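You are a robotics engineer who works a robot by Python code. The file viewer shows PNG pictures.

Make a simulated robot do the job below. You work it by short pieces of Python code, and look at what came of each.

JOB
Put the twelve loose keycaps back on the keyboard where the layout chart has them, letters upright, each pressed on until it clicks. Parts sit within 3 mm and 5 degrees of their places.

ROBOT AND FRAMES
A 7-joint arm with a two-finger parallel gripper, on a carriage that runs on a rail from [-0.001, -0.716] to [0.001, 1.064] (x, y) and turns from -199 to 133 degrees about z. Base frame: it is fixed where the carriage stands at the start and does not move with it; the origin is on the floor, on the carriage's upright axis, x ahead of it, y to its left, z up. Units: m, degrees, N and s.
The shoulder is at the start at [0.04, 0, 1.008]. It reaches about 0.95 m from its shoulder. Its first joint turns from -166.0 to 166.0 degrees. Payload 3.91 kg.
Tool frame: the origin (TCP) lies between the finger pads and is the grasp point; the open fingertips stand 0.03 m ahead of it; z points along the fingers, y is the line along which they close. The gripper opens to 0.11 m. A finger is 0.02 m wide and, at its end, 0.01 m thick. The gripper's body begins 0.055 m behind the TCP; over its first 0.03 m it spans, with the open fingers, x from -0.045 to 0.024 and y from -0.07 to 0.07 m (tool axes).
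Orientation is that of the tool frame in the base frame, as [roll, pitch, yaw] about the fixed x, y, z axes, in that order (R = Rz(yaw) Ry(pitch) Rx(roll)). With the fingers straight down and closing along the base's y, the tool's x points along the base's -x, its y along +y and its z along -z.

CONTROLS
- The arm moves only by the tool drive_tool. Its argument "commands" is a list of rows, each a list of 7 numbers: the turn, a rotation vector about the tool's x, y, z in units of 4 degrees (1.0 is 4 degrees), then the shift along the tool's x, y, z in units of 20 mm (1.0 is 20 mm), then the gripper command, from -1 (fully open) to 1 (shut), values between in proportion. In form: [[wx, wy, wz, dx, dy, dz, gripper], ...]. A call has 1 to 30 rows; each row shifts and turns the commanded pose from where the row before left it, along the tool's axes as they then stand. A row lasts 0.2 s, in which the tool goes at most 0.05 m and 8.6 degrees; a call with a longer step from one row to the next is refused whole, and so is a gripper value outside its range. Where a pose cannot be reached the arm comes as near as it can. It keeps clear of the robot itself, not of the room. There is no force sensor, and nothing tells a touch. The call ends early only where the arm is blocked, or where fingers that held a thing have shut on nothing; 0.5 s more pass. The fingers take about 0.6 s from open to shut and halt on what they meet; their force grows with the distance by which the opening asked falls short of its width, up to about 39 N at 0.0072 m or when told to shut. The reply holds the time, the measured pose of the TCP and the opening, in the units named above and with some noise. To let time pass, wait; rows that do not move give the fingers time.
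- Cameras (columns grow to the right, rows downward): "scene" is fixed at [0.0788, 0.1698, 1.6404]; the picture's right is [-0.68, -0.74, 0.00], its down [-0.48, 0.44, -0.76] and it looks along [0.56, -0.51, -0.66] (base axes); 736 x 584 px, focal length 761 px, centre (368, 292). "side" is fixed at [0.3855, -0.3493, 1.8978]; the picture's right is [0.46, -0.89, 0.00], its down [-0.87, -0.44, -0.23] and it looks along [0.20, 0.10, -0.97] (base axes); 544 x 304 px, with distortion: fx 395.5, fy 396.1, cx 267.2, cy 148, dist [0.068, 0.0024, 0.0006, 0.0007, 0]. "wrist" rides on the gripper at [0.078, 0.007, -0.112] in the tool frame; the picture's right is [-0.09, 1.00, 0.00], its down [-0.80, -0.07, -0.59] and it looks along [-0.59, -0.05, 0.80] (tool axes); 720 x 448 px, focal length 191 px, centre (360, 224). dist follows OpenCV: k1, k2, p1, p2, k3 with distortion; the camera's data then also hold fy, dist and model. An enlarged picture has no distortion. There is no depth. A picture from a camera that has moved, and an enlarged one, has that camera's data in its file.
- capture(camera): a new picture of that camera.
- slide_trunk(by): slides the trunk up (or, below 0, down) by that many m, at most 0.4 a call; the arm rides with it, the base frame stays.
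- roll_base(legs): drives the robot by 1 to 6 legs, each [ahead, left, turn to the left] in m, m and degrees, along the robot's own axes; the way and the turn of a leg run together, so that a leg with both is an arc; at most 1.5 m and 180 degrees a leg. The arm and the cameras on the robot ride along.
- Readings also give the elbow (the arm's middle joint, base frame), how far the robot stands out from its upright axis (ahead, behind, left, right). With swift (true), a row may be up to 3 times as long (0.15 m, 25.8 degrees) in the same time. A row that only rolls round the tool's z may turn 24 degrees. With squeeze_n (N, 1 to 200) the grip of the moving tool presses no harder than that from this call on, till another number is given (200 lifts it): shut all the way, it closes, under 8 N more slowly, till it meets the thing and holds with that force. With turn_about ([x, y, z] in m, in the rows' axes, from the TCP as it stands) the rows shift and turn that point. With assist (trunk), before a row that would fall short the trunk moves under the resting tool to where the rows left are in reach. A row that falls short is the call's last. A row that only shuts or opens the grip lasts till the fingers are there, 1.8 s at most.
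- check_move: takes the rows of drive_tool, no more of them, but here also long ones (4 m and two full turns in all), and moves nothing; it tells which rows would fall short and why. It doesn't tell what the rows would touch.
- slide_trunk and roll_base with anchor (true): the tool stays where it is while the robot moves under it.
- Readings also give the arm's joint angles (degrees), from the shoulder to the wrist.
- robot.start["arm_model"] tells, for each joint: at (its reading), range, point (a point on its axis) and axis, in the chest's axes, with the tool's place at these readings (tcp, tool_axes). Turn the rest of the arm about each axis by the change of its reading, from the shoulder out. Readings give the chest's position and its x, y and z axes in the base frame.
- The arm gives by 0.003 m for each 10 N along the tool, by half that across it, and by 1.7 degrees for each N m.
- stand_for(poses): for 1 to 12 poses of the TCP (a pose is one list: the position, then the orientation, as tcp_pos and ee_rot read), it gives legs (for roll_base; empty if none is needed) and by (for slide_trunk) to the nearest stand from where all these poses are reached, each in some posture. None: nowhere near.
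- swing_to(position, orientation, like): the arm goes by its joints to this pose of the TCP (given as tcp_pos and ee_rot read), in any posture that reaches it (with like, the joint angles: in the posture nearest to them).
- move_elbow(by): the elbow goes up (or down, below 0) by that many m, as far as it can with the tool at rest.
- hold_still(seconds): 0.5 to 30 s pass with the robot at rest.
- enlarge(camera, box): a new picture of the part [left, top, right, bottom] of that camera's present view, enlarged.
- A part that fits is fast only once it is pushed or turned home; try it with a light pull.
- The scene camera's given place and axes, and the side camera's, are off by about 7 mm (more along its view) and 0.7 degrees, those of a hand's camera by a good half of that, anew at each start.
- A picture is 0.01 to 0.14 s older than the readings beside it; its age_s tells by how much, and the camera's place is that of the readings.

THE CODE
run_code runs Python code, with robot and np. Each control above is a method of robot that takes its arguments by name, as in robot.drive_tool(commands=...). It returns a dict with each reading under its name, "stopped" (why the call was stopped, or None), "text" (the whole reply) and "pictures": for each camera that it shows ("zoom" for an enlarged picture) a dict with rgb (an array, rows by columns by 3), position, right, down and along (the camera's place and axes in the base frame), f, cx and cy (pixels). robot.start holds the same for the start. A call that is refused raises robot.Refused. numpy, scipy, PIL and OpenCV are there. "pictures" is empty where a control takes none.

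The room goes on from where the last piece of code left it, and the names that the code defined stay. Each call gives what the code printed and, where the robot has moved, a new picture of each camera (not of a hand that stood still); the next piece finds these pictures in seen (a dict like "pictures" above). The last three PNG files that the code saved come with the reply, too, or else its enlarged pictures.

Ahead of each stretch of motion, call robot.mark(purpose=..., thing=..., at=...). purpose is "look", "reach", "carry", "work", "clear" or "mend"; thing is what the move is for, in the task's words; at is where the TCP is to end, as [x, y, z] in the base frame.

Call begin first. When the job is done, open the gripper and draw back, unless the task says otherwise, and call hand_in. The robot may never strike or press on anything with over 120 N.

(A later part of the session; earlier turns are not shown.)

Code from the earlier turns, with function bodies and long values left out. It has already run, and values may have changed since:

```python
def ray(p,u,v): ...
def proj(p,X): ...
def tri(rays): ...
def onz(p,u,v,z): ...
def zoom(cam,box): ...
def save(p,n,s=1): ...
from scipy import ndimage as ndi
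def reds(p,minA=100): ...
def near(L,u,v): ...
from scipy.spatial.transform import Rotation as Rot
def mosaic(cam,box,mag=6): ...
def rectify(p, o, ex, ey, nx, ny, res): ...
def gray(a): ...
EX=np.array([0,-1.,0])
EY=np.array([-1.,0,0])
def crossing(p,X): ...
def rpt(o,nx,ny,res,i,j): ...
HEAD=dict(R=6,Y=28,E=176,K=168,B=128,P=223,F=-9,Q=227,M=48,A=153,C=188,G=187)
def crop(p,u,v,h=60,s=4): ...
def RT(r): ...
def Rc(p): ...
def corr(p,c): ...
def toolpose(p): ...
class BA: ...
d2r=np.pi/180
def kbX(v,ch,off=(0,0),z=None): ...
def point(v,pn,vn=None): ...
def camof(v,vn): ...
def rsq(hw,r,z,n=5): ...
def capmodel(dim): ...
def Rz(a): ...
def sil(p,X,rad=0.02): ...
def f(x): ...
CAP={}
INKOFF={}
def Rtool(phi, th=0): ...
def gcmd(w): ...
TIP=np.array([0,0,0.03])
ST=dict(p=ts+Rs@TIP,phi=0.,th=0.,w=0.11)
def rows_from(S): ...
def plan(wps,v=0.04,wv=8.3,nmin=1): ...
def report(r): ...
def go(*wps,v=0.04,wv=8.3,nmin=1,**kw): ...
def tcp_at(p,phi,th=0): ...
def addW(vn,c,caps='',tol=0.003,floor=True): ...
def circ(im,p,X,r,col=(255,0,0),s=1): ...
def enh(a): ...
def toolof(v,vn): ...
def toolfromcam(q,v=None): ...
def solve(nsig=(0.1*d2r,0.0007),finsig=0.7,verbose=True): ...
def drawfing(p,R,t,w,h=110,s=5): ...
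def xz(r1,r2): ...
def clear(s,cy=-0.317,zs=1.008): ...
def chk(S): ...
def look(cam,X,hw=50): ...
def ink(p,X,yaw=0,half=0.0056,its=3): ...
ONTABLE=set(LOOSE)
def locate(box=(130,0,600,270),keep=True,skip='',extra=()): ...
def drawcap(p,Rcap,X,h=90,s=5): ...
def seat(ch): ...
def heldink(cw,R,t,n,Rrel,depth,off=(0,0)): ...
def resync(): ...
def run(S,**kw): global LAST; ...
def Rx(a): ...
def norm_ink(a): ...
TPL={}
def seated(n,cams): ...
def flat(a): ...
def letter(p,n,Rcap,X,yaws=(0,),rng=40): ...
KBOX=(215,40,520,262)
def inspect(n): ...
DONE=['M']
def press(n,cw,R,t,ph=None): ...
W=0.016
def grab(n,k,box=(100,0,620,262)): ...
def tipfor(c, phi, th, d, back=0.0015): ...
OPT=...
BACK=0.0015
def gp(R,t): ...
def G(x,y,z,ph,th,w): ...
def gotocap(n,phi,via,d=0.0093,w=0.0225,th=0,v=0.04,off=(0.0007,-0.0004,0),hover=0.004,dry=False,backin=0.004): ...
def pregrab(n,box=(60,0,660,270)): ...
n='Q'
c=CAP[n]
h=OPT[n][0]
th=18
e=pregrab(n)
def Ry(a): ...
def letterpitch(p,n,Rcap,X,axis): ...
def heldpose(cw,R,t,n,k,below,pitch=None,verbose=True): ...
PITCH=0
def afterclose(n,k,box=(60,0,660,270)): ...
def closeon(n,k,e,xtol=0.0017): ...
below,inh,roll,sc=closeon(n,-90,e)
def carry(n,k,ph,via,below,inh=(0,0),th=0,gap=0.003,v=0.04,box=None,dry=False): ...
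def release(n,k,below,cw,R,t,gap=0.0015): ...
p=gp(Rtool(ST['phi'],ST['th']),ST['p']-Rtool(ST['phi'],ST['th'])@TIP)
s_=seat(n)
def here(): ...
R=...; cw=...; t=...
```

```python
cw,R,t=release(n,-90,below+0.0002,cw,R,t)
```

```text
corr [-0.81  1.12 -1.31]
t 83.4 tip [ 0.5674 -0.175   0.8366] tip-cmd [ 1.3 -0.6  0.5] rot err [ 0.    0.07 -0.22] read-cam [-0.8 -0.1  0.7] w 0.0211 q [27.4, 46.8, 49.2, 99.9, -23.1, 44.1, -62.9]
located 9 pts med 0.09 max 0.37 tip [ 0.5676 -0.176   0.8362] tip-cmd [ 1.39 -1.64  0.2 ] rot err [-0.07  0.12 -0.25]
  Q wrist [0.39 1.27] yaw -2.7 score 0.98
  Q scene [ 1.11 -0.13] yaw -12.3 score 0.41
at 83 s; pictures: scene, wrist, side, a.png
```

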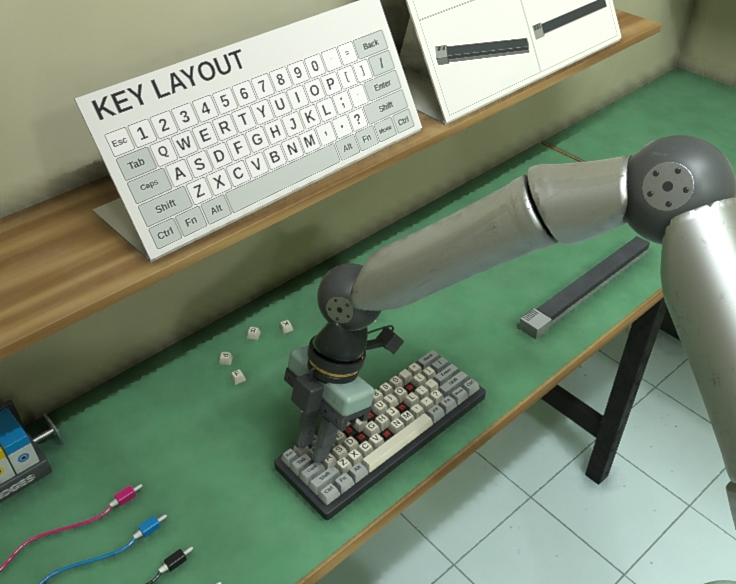

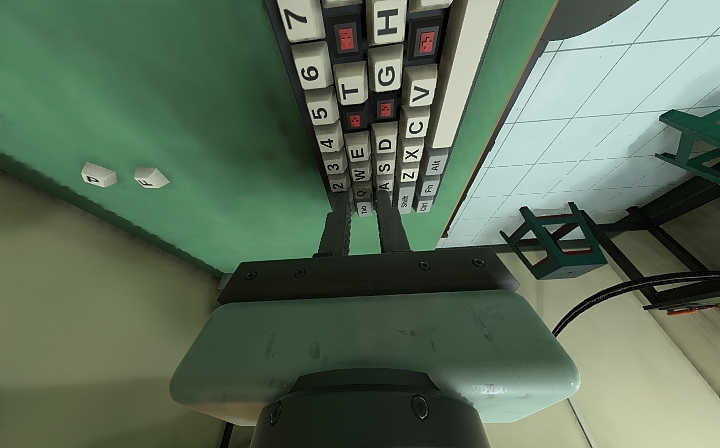

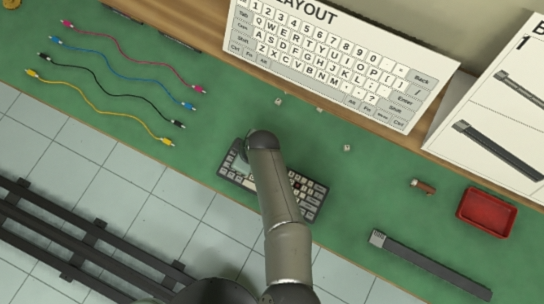

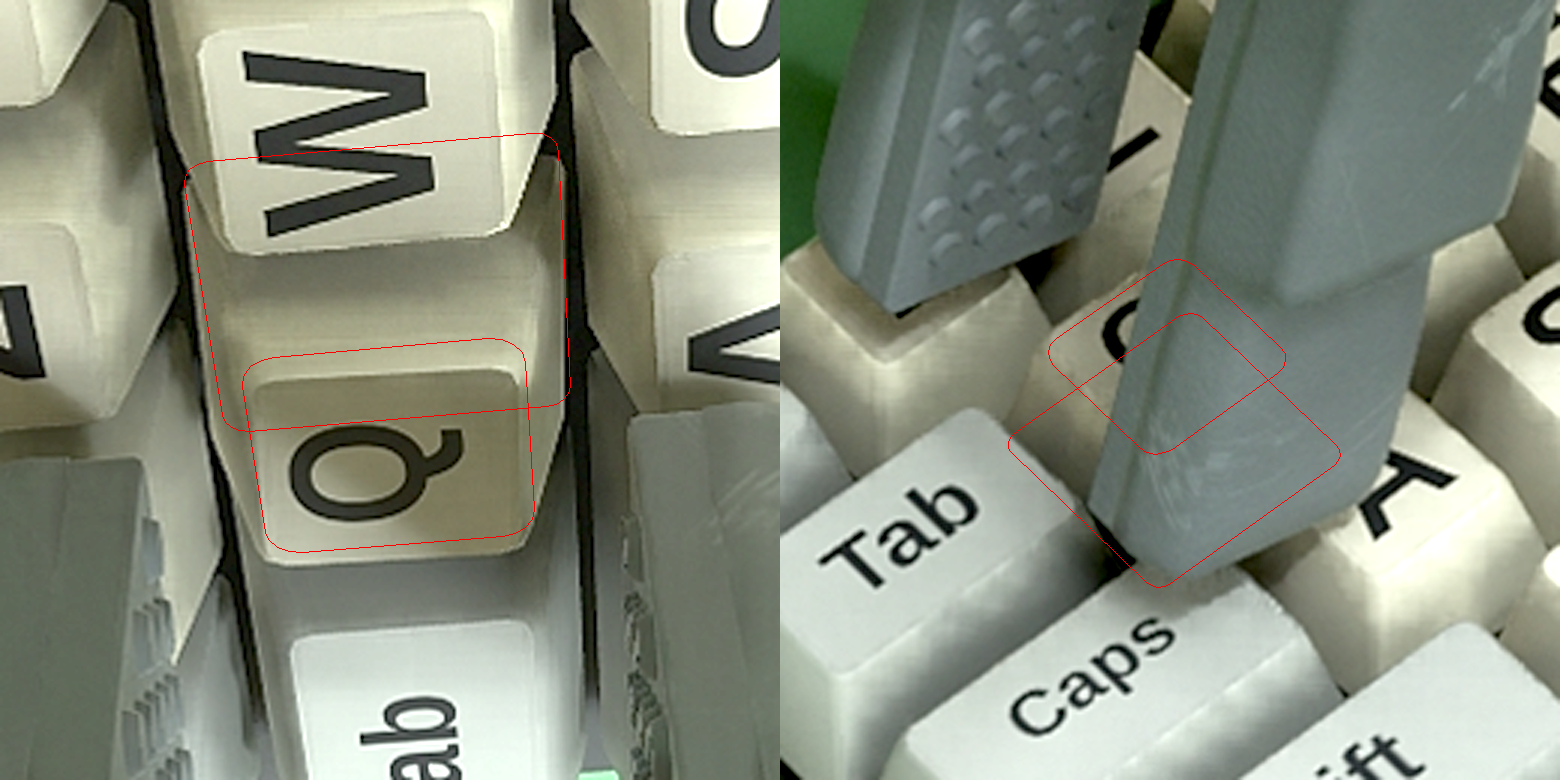

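```python
def press(n,cw,R,t):
    s_=seat(n);off=(t+R@TIP)-ST['p'];q=s_-off;ph=ST['phi'];th=ST['th']
    robot.mark(purpose='work',thing='keycap '+n,at=tcp_at(s_,ph))
    m=max(2,int(np.ceil(abs(th)/6.5)));S=[]
    for i in range(1,m+1):
        a=i/m;thi=th*(1-a);xy=ST['p'][:2]*(1-a)+q[:2]*a
        S.append(np.r_[xy,q[2]+0.0045+0.01*abs(np.sin(thi*d2r))+(0.001 if i<m else 0),ph,thi,0.0215 if i==1 else 0.0])
    run(S+[np.r_[q+[0,0,0.002],ph,0,0.0],np.r_[q+[0,0,-0.0015],ph,0,0.0],np.r_[q+[0,0,-0.005],ph,0,0.0]])
    cw,R,t=locate(box=KBOX,keep=False);e=(t+R@TIP-s_)*1000;print('PRESSED',n,'tip-seat',e.round(2))
    assert e[2]<0.75
    DONE.append(n)
press('Q',cw,R,t)
n='Y';c=CAP[n];h=OPT[n][0];th=20;p=ST['p']
r=gotocap(n,h,[[p[0],p[1],0.838,90,0,0],[p[0]+0.02,p[1]-0.04,0.850,80,4,0.0225],G(c[0]-0.04,c[1]+0.02,0.830,h+3,th,0.0225)],th=th,off=(-0.0005,0.0003,0))
e=pregrab(n)
below,inh,roll,sc=closeon(n,0,e)
```

```text
t 84.8 tip [ 0.5674 -0.1821  0.8321] tip-cmd [ 1.5 -1.4  5.8] rot err [ 0.23 -0.34 -0.22] read-cam [ 0.4 -0.1  1.6] w 0.0001 q [13.0, 42.8, 38.2, 97.2, -32.5, 51.3, -51.0]
located 10 pts med 0.14 max 0.24 tip [ 0.567  -0.1827  0.8319] tip-cmd [ 1.11 -1.99  5.62] rot err [ 0.15 -0.25 -0.21]
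PRESSED Q tip-seat [-0.28 -0.35  0.42]
{'n': 14, 'reach': np.float64(0.643), 'shelf': np.float64(0.0234), 'wall': np.float64(0.1204)} every row is in reach
t 88.0 tip [ 0.7374 -0.4288  0.8031] tip-cmd [-1.4 -2.1 -0. ] rot err [0.09 0.16 0.17] read-cam [-0.1  0.3  2.5] w 0.0228 q [29.2, 56.8, 28.1, 71.8, -15.2, 40.4, -32.1]
located 2 pts med 0.12 max 0.13 tip [ 0.7366 -0.4284  0.8032] tip-cmd [-2.14 -1.71  0.04] rot err [0.12 0.22 0.07]
cap-grip [2.38 1.05 9.23]
  Q scene [ 0.22 -0.12] yaw -2.1 score 0.99
fix [2.3822 0.     0.    ]
t 88.7 tip [ 0.7392 -0.4278  0.8024] tip-cmd [-1.7 -2.1 -0.7] rot err [0.12 0.11 0.08] read-cam [ 1.1 -0.2  1.6] w 0.0228 q [29.0, 57.1, 28.1, 71.3, -15.2, 40.6, -32.1]
located 3 pts med 0.03 max 0.03 tip [ 0.7391 -0.4279  0.8023] tip-cmd [-1.8  -2.23 -0.78] rot err [0.14 0.1  0.02]
cap-grip [-0.08  1.67 10.07]
t 89.2 tip [ 0.7393 -0.4275  0.8024] tip-cmd [-1.6 -1.8 -0.7] rot err [0.13 0.11 0.09] read-cam [ 1.  -0.3  1.5] w 0.0172 q [29.0, 57.1, 28.1, 71.3, -15.2, 40.6, -32.1]
located 2 pts med 0.02 max 0.02 tip [ 0.7393 -0.4274  0.8023] tip-cmd [-1.65 -1.82 -0.79] rot err [0.15 0.13 0.07]
cap-grip [-0.39  1.38 10.09]
below est 0.66 bench 0.91
held: roll -13.5 score 0.98 yaw 0.7 base centre in hand [-0.37  0.05  1.45] pitch/yaw/score [-0.32  0.66  0.98]
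at 89 s; pictures: scene, wrist, side, a.png, b.png
```

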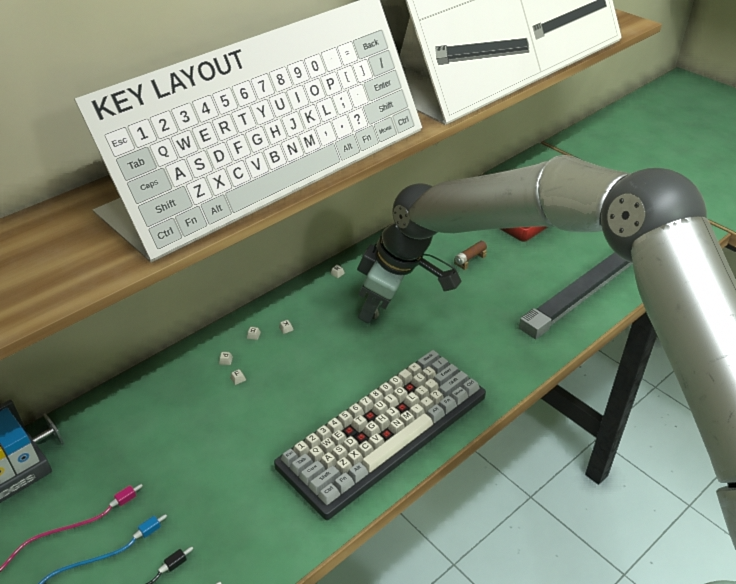

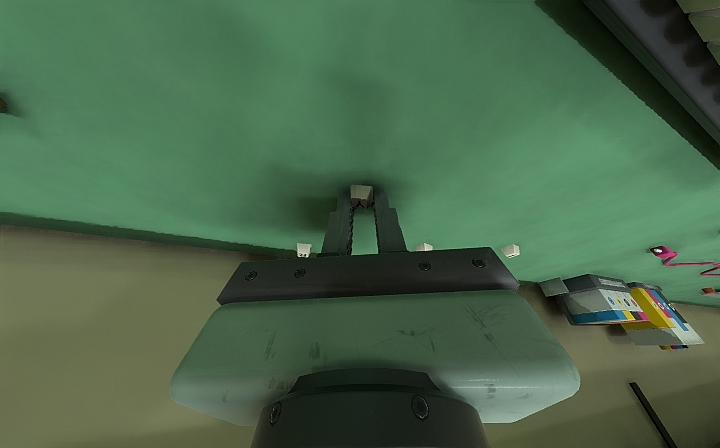

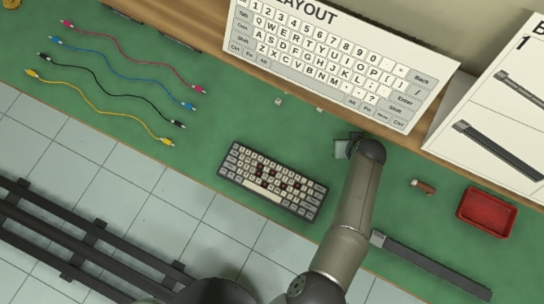

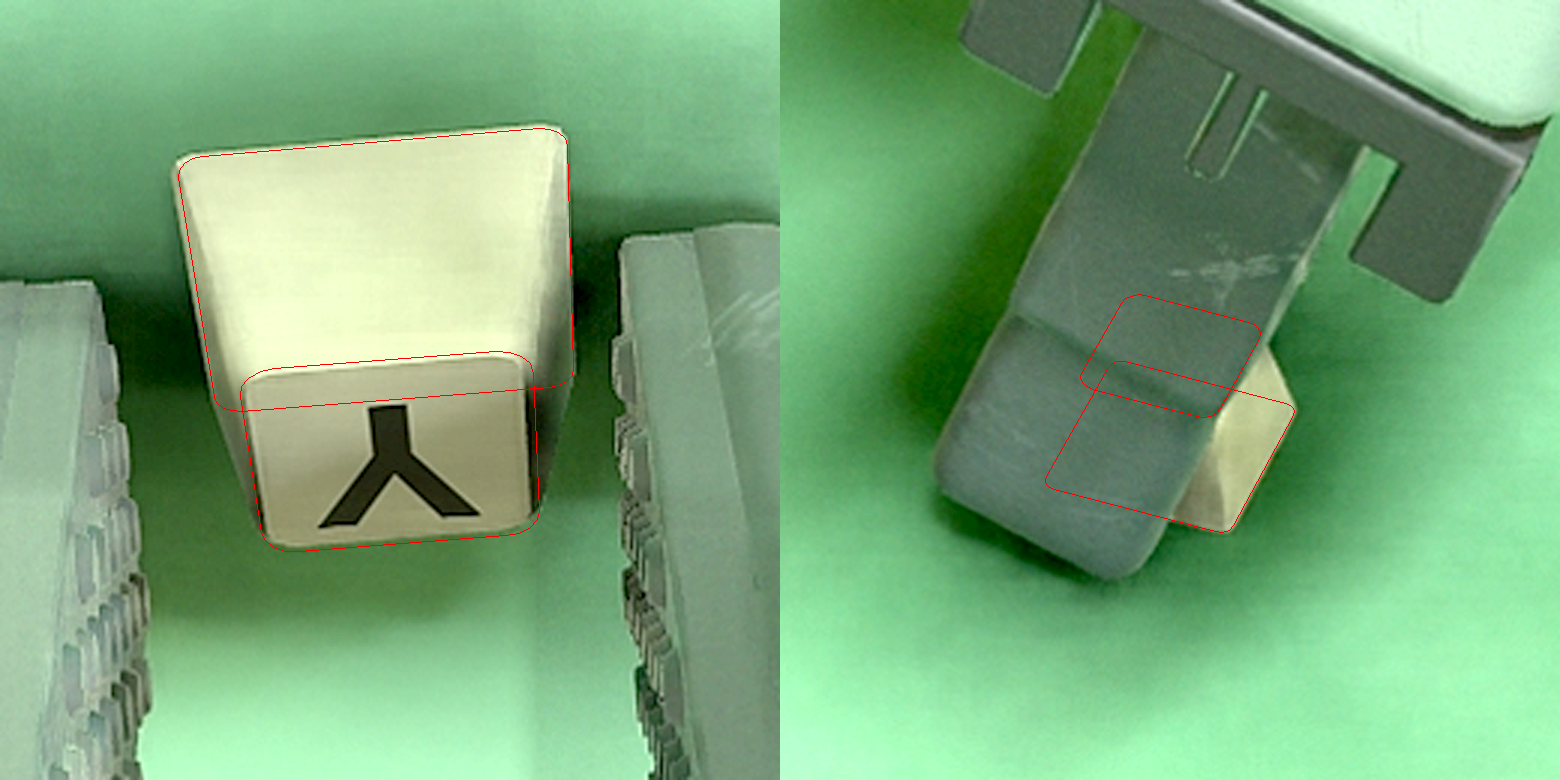

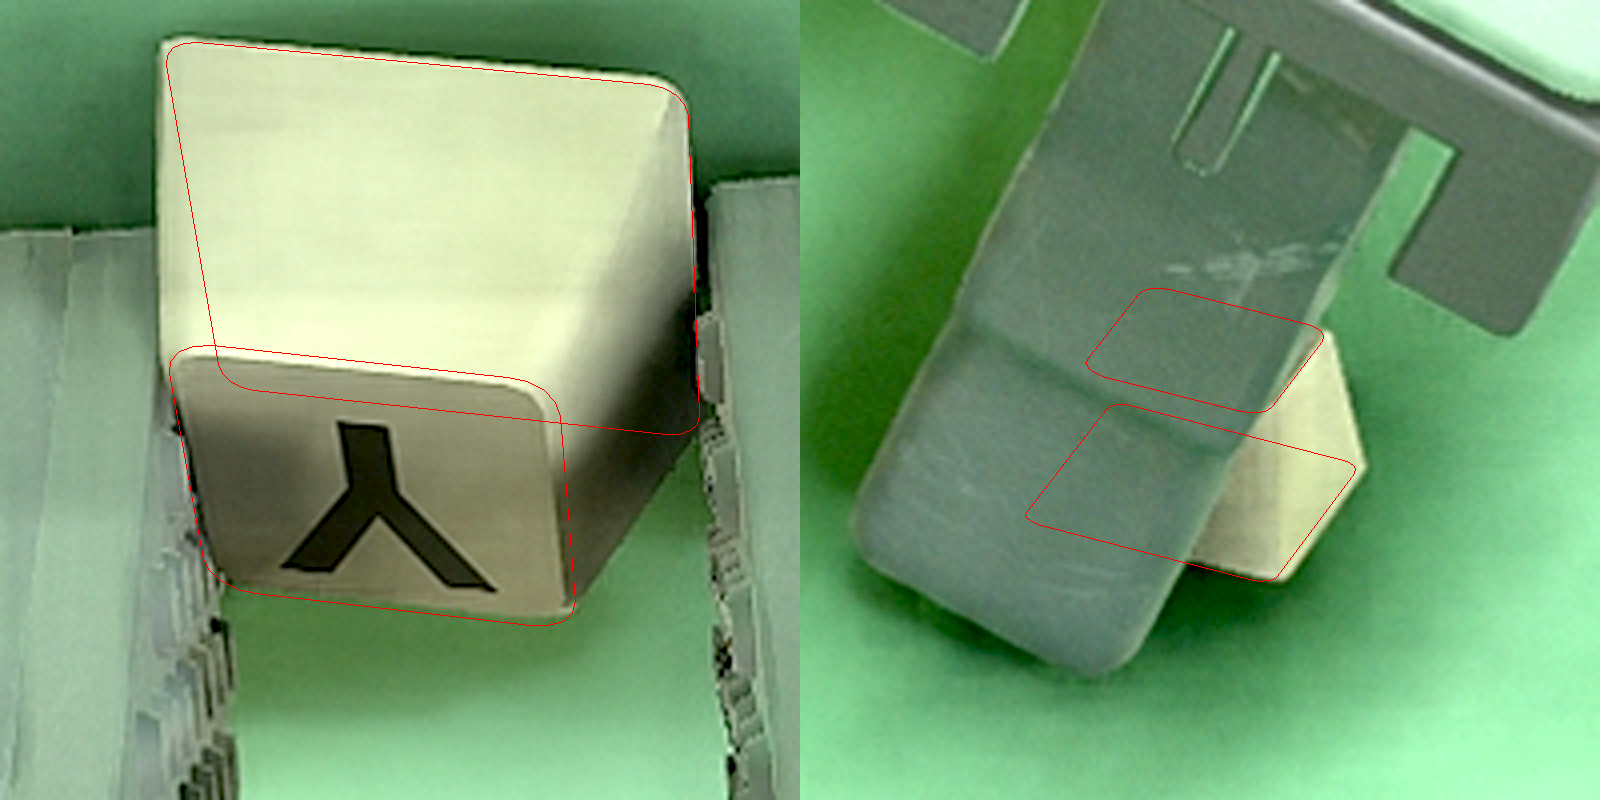

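```python
p=here();s_=seat(n)
cw,R,t=carry(n,0,0,[G(p[0]-0.008,p[1]+0.002,0.815,h-1,th,W),G(0.675,p[1]+0.04,0.840,h-8,th,W),G(0.62,p[1]+0.095,0.845,9,th,W),G(s_[0]+0.004,s_[1]-0.004,0.842,0.5,th,W)],below,inh,th=th,box=(130,30,620,262))
```

```text
{'n': 9, 'reach': np.float64(0.639), 'shelf': np.float64(0.0235), 'wall': np.float64(0.1236)} every row is in reach
t 91.4 tip [ 0.5742 -0.2794  0.8386] tip-cmd [-1.  -2.5  0.9] rot err [0.05 0.12 0.02] read-cam [-0.   1.3  0.8] w 0.0172 q [0.4, 28.0, 5.9, 115.4, -14.0, 17.4, 17.3]
located 20 pts med 0.12 max 1.87 tip [ 0.5746 -0.278   0.8377] tip-cmd [-0.61 -1.18  0.03] rot err [0.14 0.09 0.04]
held: roll -13.5 score 0.97 yaw 0.7 base centre in hand [-0.43  0.05  1.45] pitch/yaw/score [-0.48  0.65  0.97]
base-seat [-1.0775 -0.7759  4.3029]
at 91 s; pictures: scene, wrist, side, b.png
```

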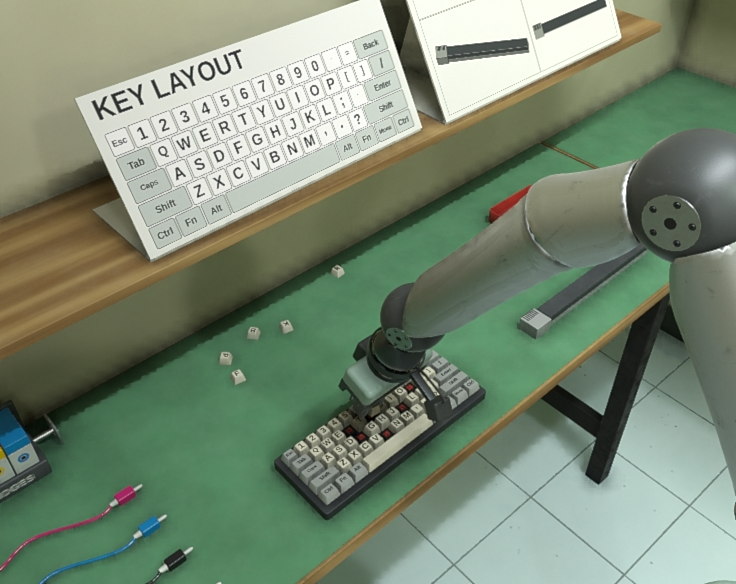

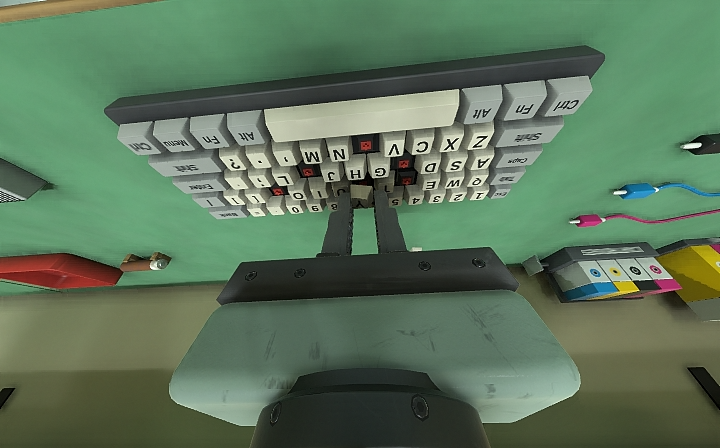

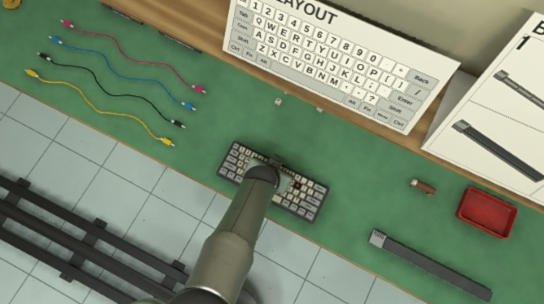

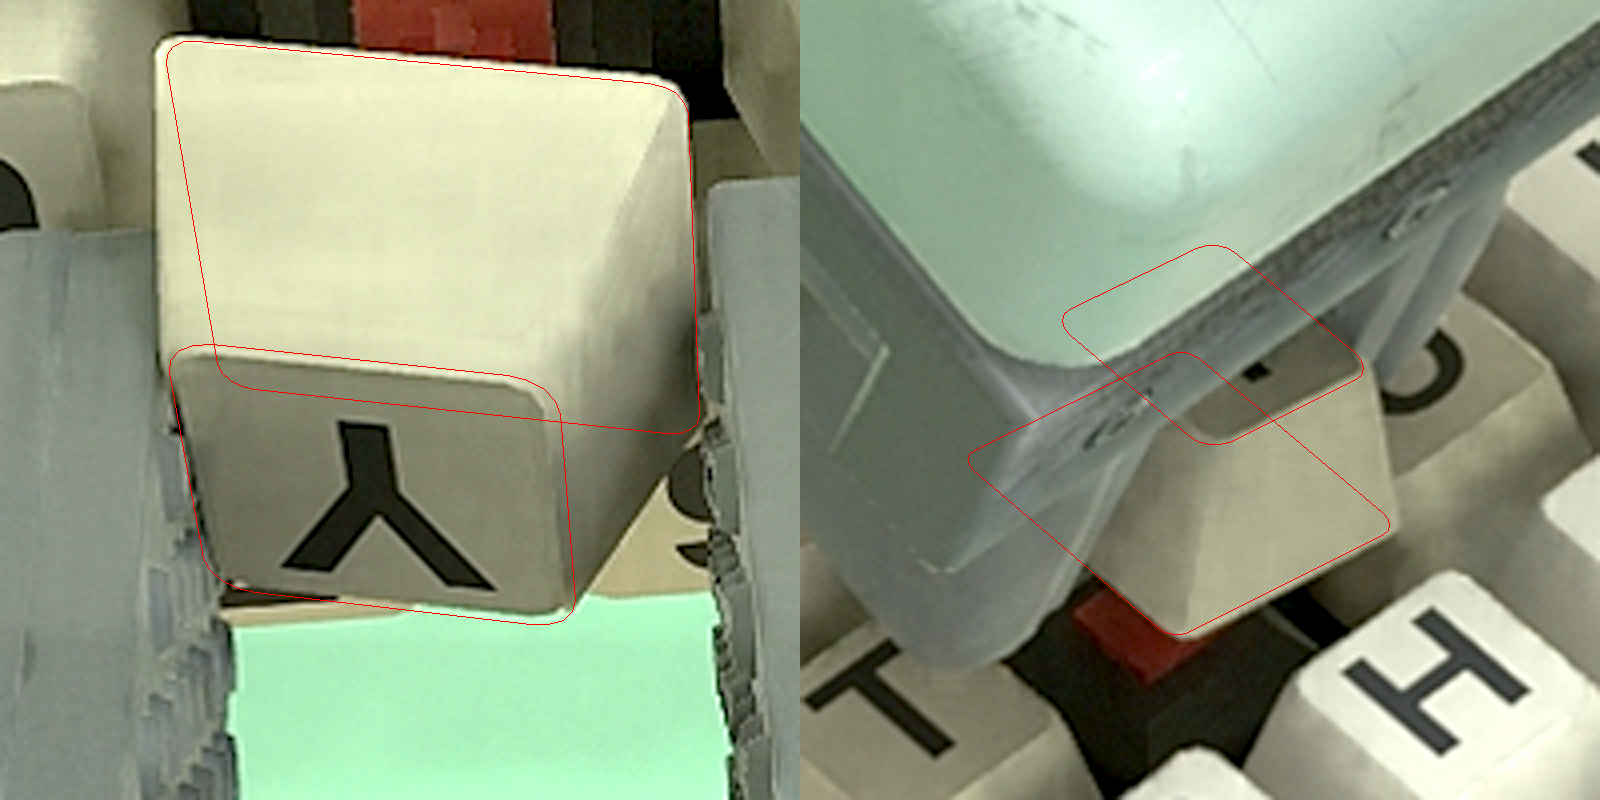

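```python
KBOX=(170,40,560,250)
cw,R,t=release(n,0,below-0.0002,cw,R,t)
```

```text
corr [ 1.31  0.78 -1.35]
t 92.3 tip [ 0.5755 -0.2761  0.8361] tip-cmd [-1.  -0.  -0.2] rot err [0.17 0.33 0.23] read-cam [-1.2 -0.1  0.6] w 0.0213 q [0.1, 28.4, 5.8, 115.1, -14.1, 17.4, 17.4]
located 21 pts med 0.13 max 2.01 tip [ 0.5759 -0.2764  0.8356] tip-cmd [-0.58 -0.34 -0.76] rot err [0.15 0.21 0.11]
  Y wrist [1.44 0.4 ] yaw -6.4 score 0.96
  Y scene [ 0.8  -0.24] yaw -5.9 score 0.9
  3D [0.03 0.46 1.29] [0.02 0.02]
at 92 s; pictures: scene, wrist, side, a.png
```

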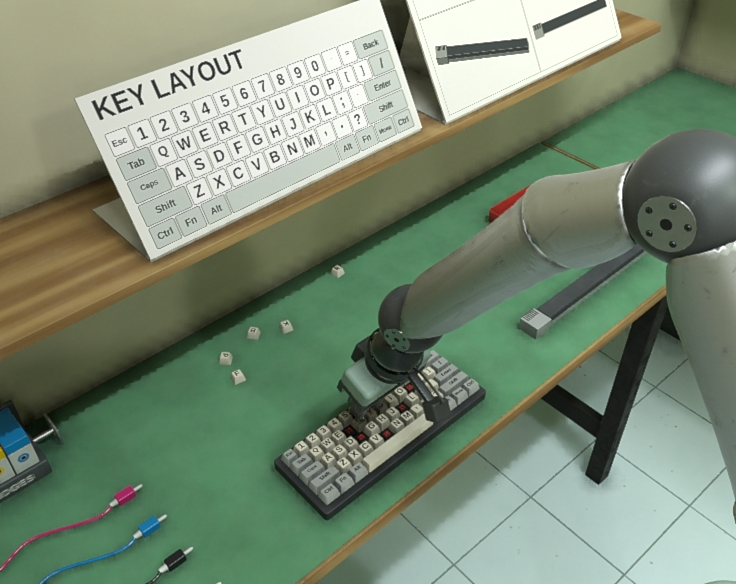

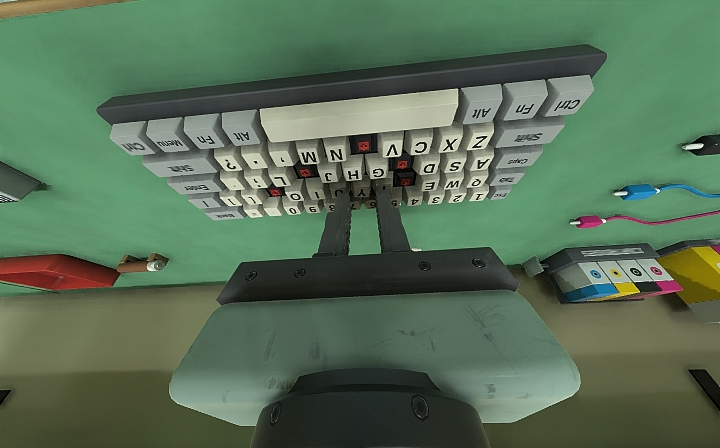

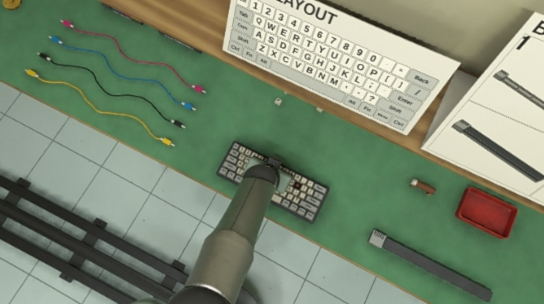

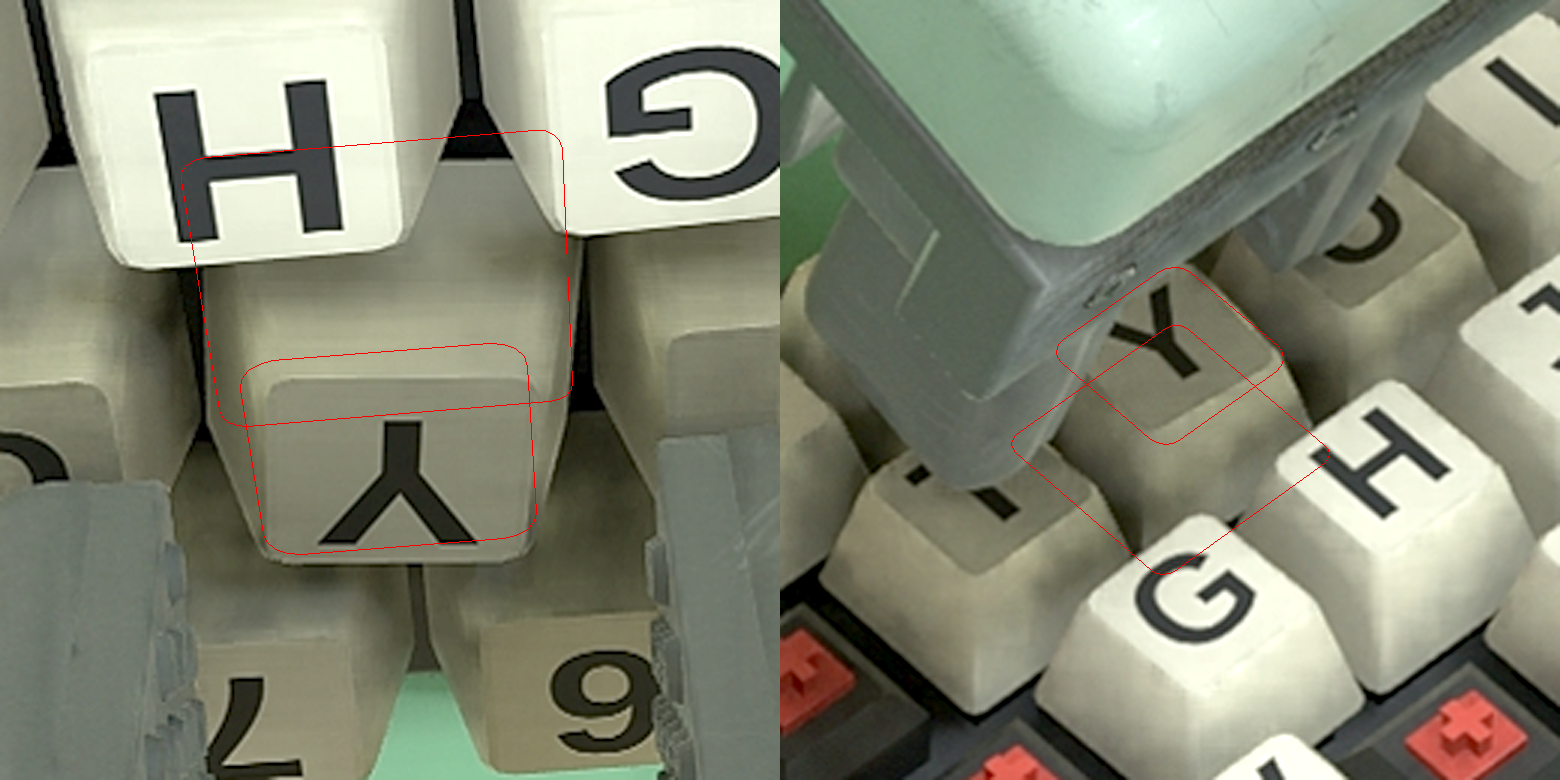

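```python
def touchtop(n,cw,R,t,ph0):
    s_=seat(n);off=(t+R@TIP)-ST['p'];q=s_-off;th=ST['th'];ph=ST['phi']
    robot.mark(purpose='mend',thing='keycap '+n,at=tcp_at(s_+[0,0,0.0012],ph0))
    m=max(2,int(np.ceil(abs(th)/6.5)));S=[]
    for i in range(1,m+1):
        a=i/m;thi=th*(1-a);xy=ST['p'][:2]*(1-a)+q[:2]*a
        S.append(np.r_[xy,q[2]+0.004+0.01*abs(np.sin(thi*d2r))+(0.001 if i<m else 0),ph+(ph0-ph)*a,thi,0.0215 if i==1 else 0.007])
    run(S+[np.r_[q+[0,0,0.0018],ph0,0,0.007]])
    cw,R,t=locate(box=KBOX,keep=False);e=t+R@TIP-s_;print('tip-seat',(e*1000).round(2));seated(n,[cw])
    return cw,R,t,e
cw,R,t,e=touchtop(n,cw,R,t,-4)
a=drawcap(cw,np.eye(3),s_,s=4,h=100)
if e[2]>0.0017:
    p=ST['p']+[0,0,0.0010-e[2]]
    run([np.r_[p,-4,0,0.007],np.r_[p,-1,0,0.007],np.r_[p,2.2,0,0.007]])
    cw,R,t=locate(box=KBOX,keep=False);e=t+R@TIP-s_;print('tip-seat',(e*1000).round(2));seated(n,[cw])
save(np.hstack([a,drawcap(cw,np.eye(3),s_,s=4,h=100)]),'a.png')
```

```text
t 93.7 tip [ 0.5684 -0.2772  0.8342] tip-cmd [ 0.5 -0.3  0.2] rot err [-0.24  0.21 -0.05] read-cam [-2.  -0.6  1.2] w 0.0066 q [4.0, 35.3, 10.7, 100.2, -8.9, 45.6, 15.4]
located 20 pts med 0.12 max 0.29 tip [ 0.5673 -0.2779  0.8339] tip-cmd [-0.64 -1.02 -0.11] rot err [-0.27  0.25 -0.07]
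tip-seat [-0.06 -0.68  2.45]
  Y wrist [0.87 0.34] yaw -7.6 score 0.8
t 94.7 tip [ 0.5674 -0.2756  0.832 ] tip-cmd [-0.5  1.2 -0.5] rot err [-0.07  0.06 -0.18] read-cam [-0.8 -0.5  2.2] w 0.0066 q [5.0, 35.6, 12.1, 100.3, -10.0, 45.2, 10.2]
located 20 pts med 0.1 max 0.73 tip [ 0.5675 -0.2769  0.8322] tip-cmd [-0.41 -0.02 -0.34] rot err [-0.13  0.01 -0.17]
tip-seat [0.16 0.32 0.77]
  Y wrist [-0.05  0.25] yaw -5.9 score 0.92
at 95 s; pictures: scene, wrist, side, a.png
```

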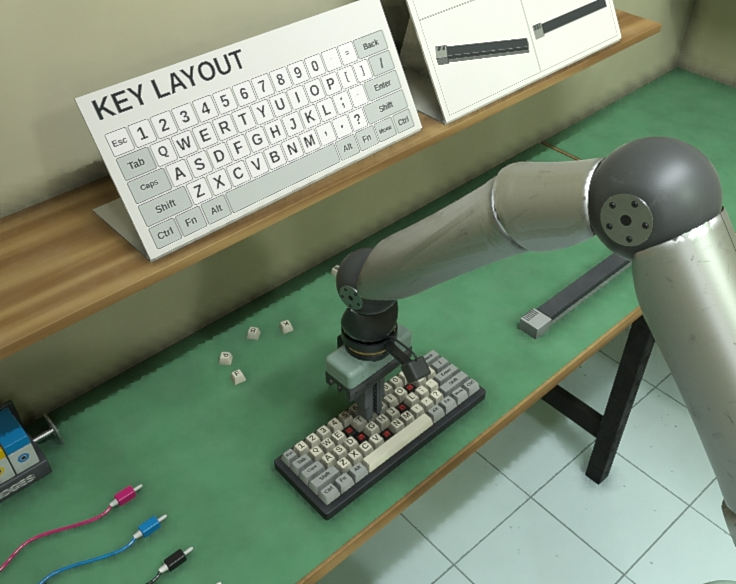

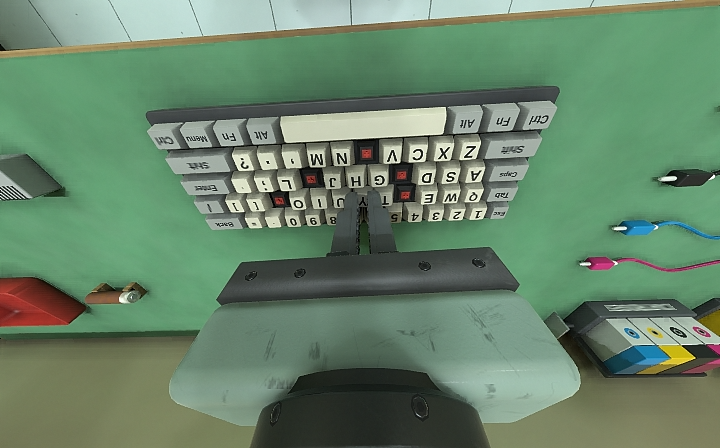

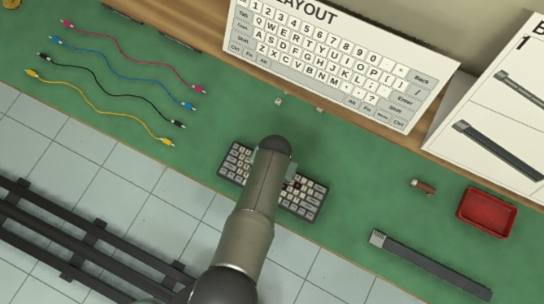

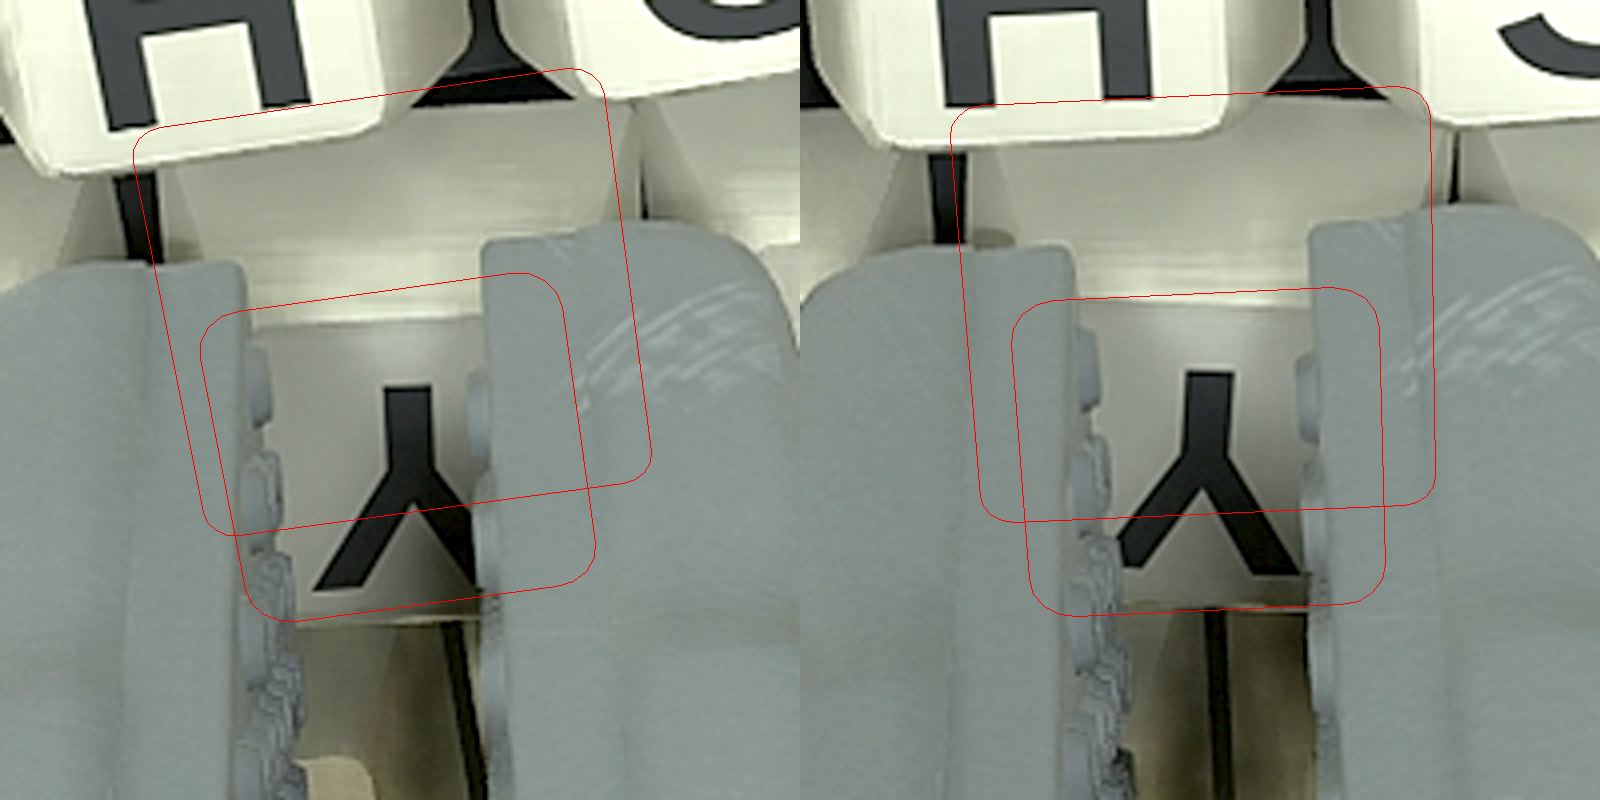

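```python
p=ST['p']+[0,0,0.002]
run([np.r_[p,2.2,0,0.007],np.r_[p,-4,0,0.007]])
cw,R,t=locate(box=KBOX,keep=False);e=t+R@TIP-s_;print('tip-seat',(e*1000).round(2));seated(n,[cw])
save(np.hstack([drawcap(cw,np.eye(3),s_,s=4,h=100),drawcap(look('scene',s_),np.eye(3),s_,s=4,h=100)]),'a.png')
save(enh(rectify(cw,s_,EX,EY,1000,1000,0.00005)),'b.png')
```

```text
t 95.5 tip [ 0.5664 -0.2781  0.8344] tip-cmd [-1.5 -1.3 -0.2] rot err [-0.14  0.09  0.27] read-cam [0.5 1.6 2.8] w 0.0066 q [3.9, 35.2, 10.7, 100.2, -8.8, 45.4, 15.1]
located 20 pts med 0.12 max 0.28 tip [ 0.5674 -0.2773  0.8348] tip-cmd [-0.51 -0.45  0.25] rot err [-0.15  0.05  0.16]
tip-seat [ 0.07 -0.11  3.36]
  Y wrist [-0.02  0.22] yaw -6.8 score 0.9
at 96 s; pictures: scene, wrist, side, a.png, b.png
```

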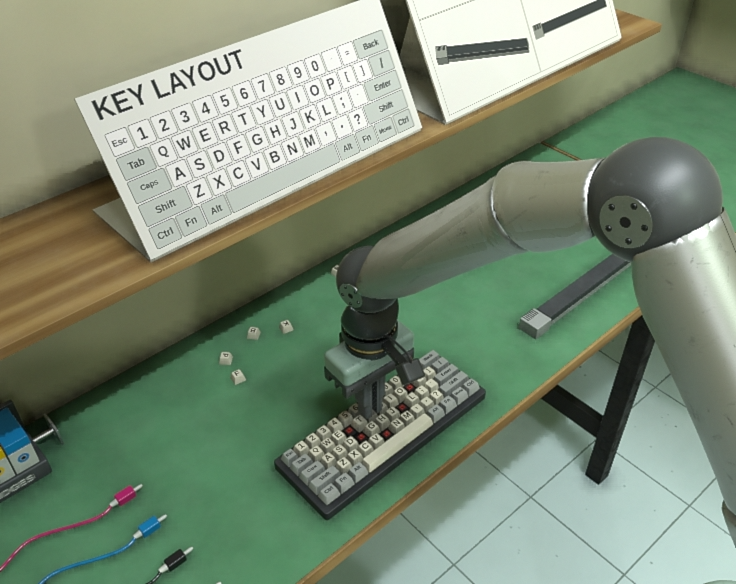

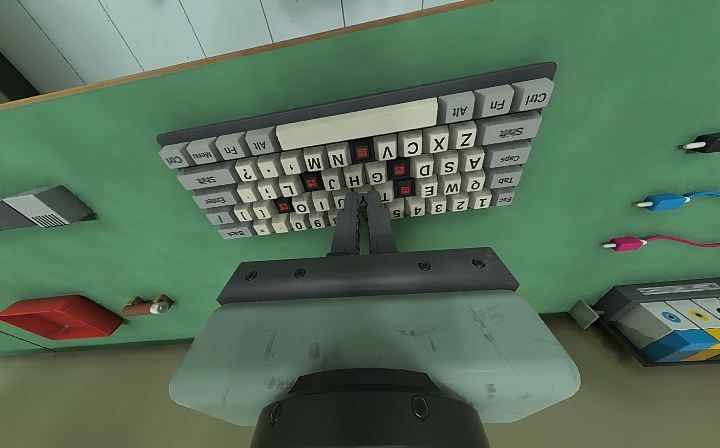

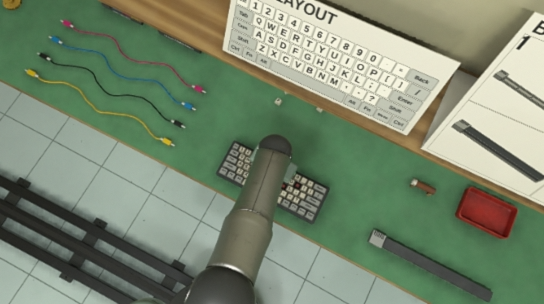

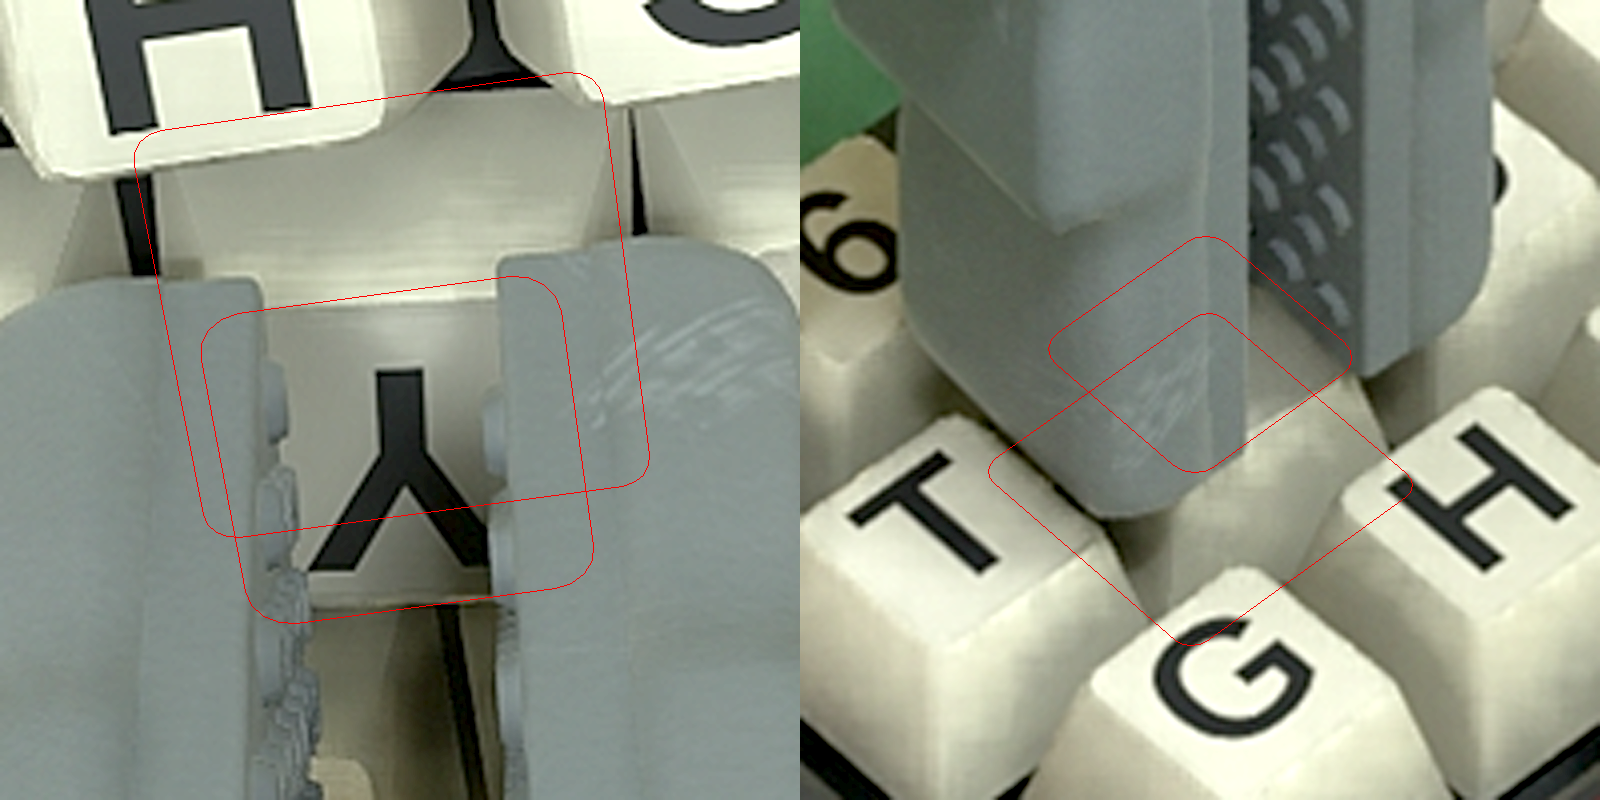

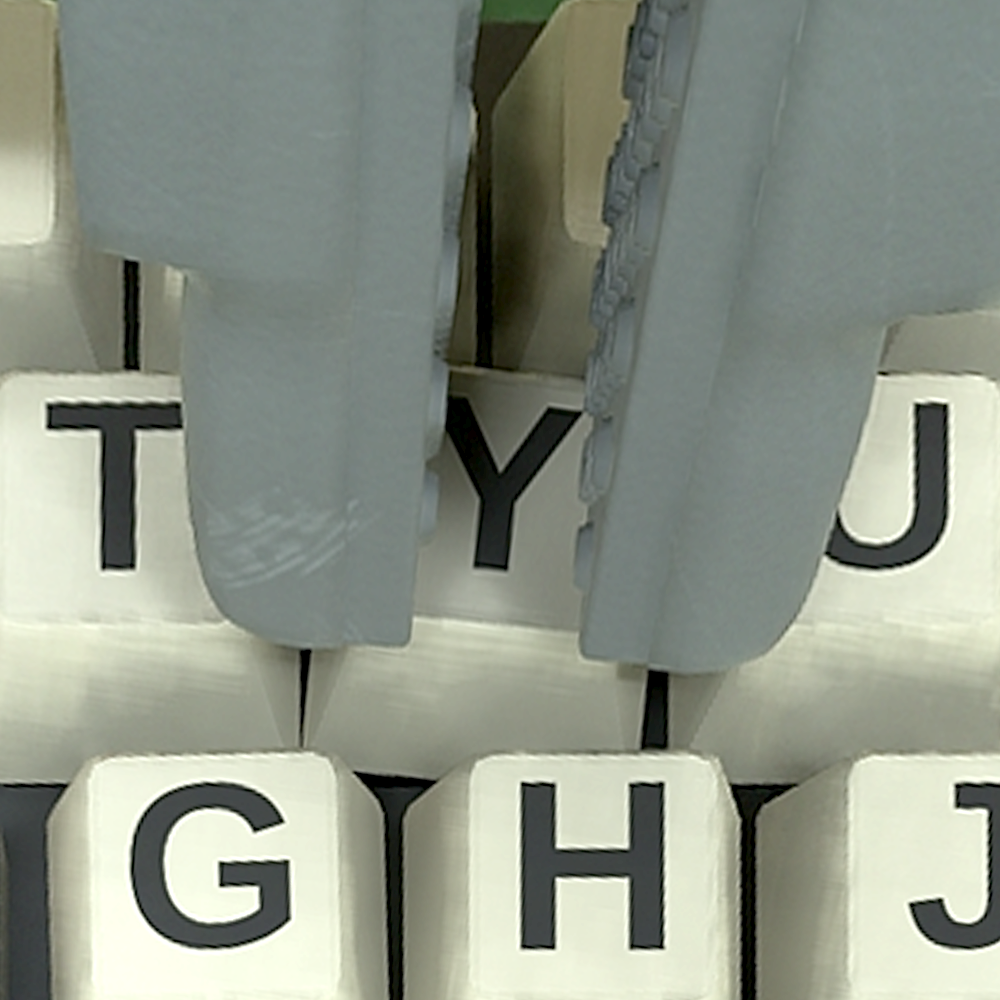

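```python
q=s_-(t+R@TIP-ST['p'])
run([np.r_[ST['p'],-4,0,0.0],np.r_[q+[0,0,0.0005],-4,0,0],np.r_[q+[0,0,-0.002],-4,0,0]])
cw,R,t=locate(box=KBOX,keep=False);e=t+R@TIP-s_;print('tip-seat',(e*1000).round(2))
a=enh(rectify(cw,s_-[0.008,0,0],EX,EY,1000,600,0.00004))
run([np.r_[q+[0,0,-0.002],-1,0,0],np.r_[q+[0,0,-0.002],2,0,0]])
cw,R,t=locate(box=KBOX,keep=False);e=t+R@TIP-s_;print('tip-seat',(e*1000).round(2))
save(np.vstack([a,enh(rectify(cw,s_-[0.008,0,0],EX,EY,1000,600,0.00004))]),'b.png')
```

```text
t 96.6 tip [ 0.5667 -0.2777  0.8321] tip-cmd [-1.1 -1.   2.9] rot err [-0.06  0.02  0.25] read-cam [-0.2  0.3  1.3] w 0.0004 q [3.9, 35.5, 10.6, 100.3, -8.8, 45.0, 15.1]
located 22 pts med 0.11 max 0.26 tip [ 0.5676 -0.2773  0.8319] tip-cmd [-0.26 -0.57  2.71] rot err [-0.15 -0.03  0.16]
tip-seat [ 0.24 -0.12  0.46]
t 97.3 tip [ 0.5663 -0.2784  0.8326] tip-cmd [-1.6 -1.6  3.4] rot err [ 0.05  0.25 -0.3 ] read-cam [0.2 0.6 0.8] w 0.0004 q [5.0, 35.7, 12.0, 100.1, -9.7, 45.4, 10.2]
located 21 pts med 0.12 max 0.33 tip [ 0.5676 -0.2776  0.8319] tip-cmd [-0.27 -0.86  2.73] rot err [ 0.08  0.23 -0.38]
tip-seat [ 0.24 -0.41  0.48]
at 97 s; pictures: scene, wrist, side, b.png
```

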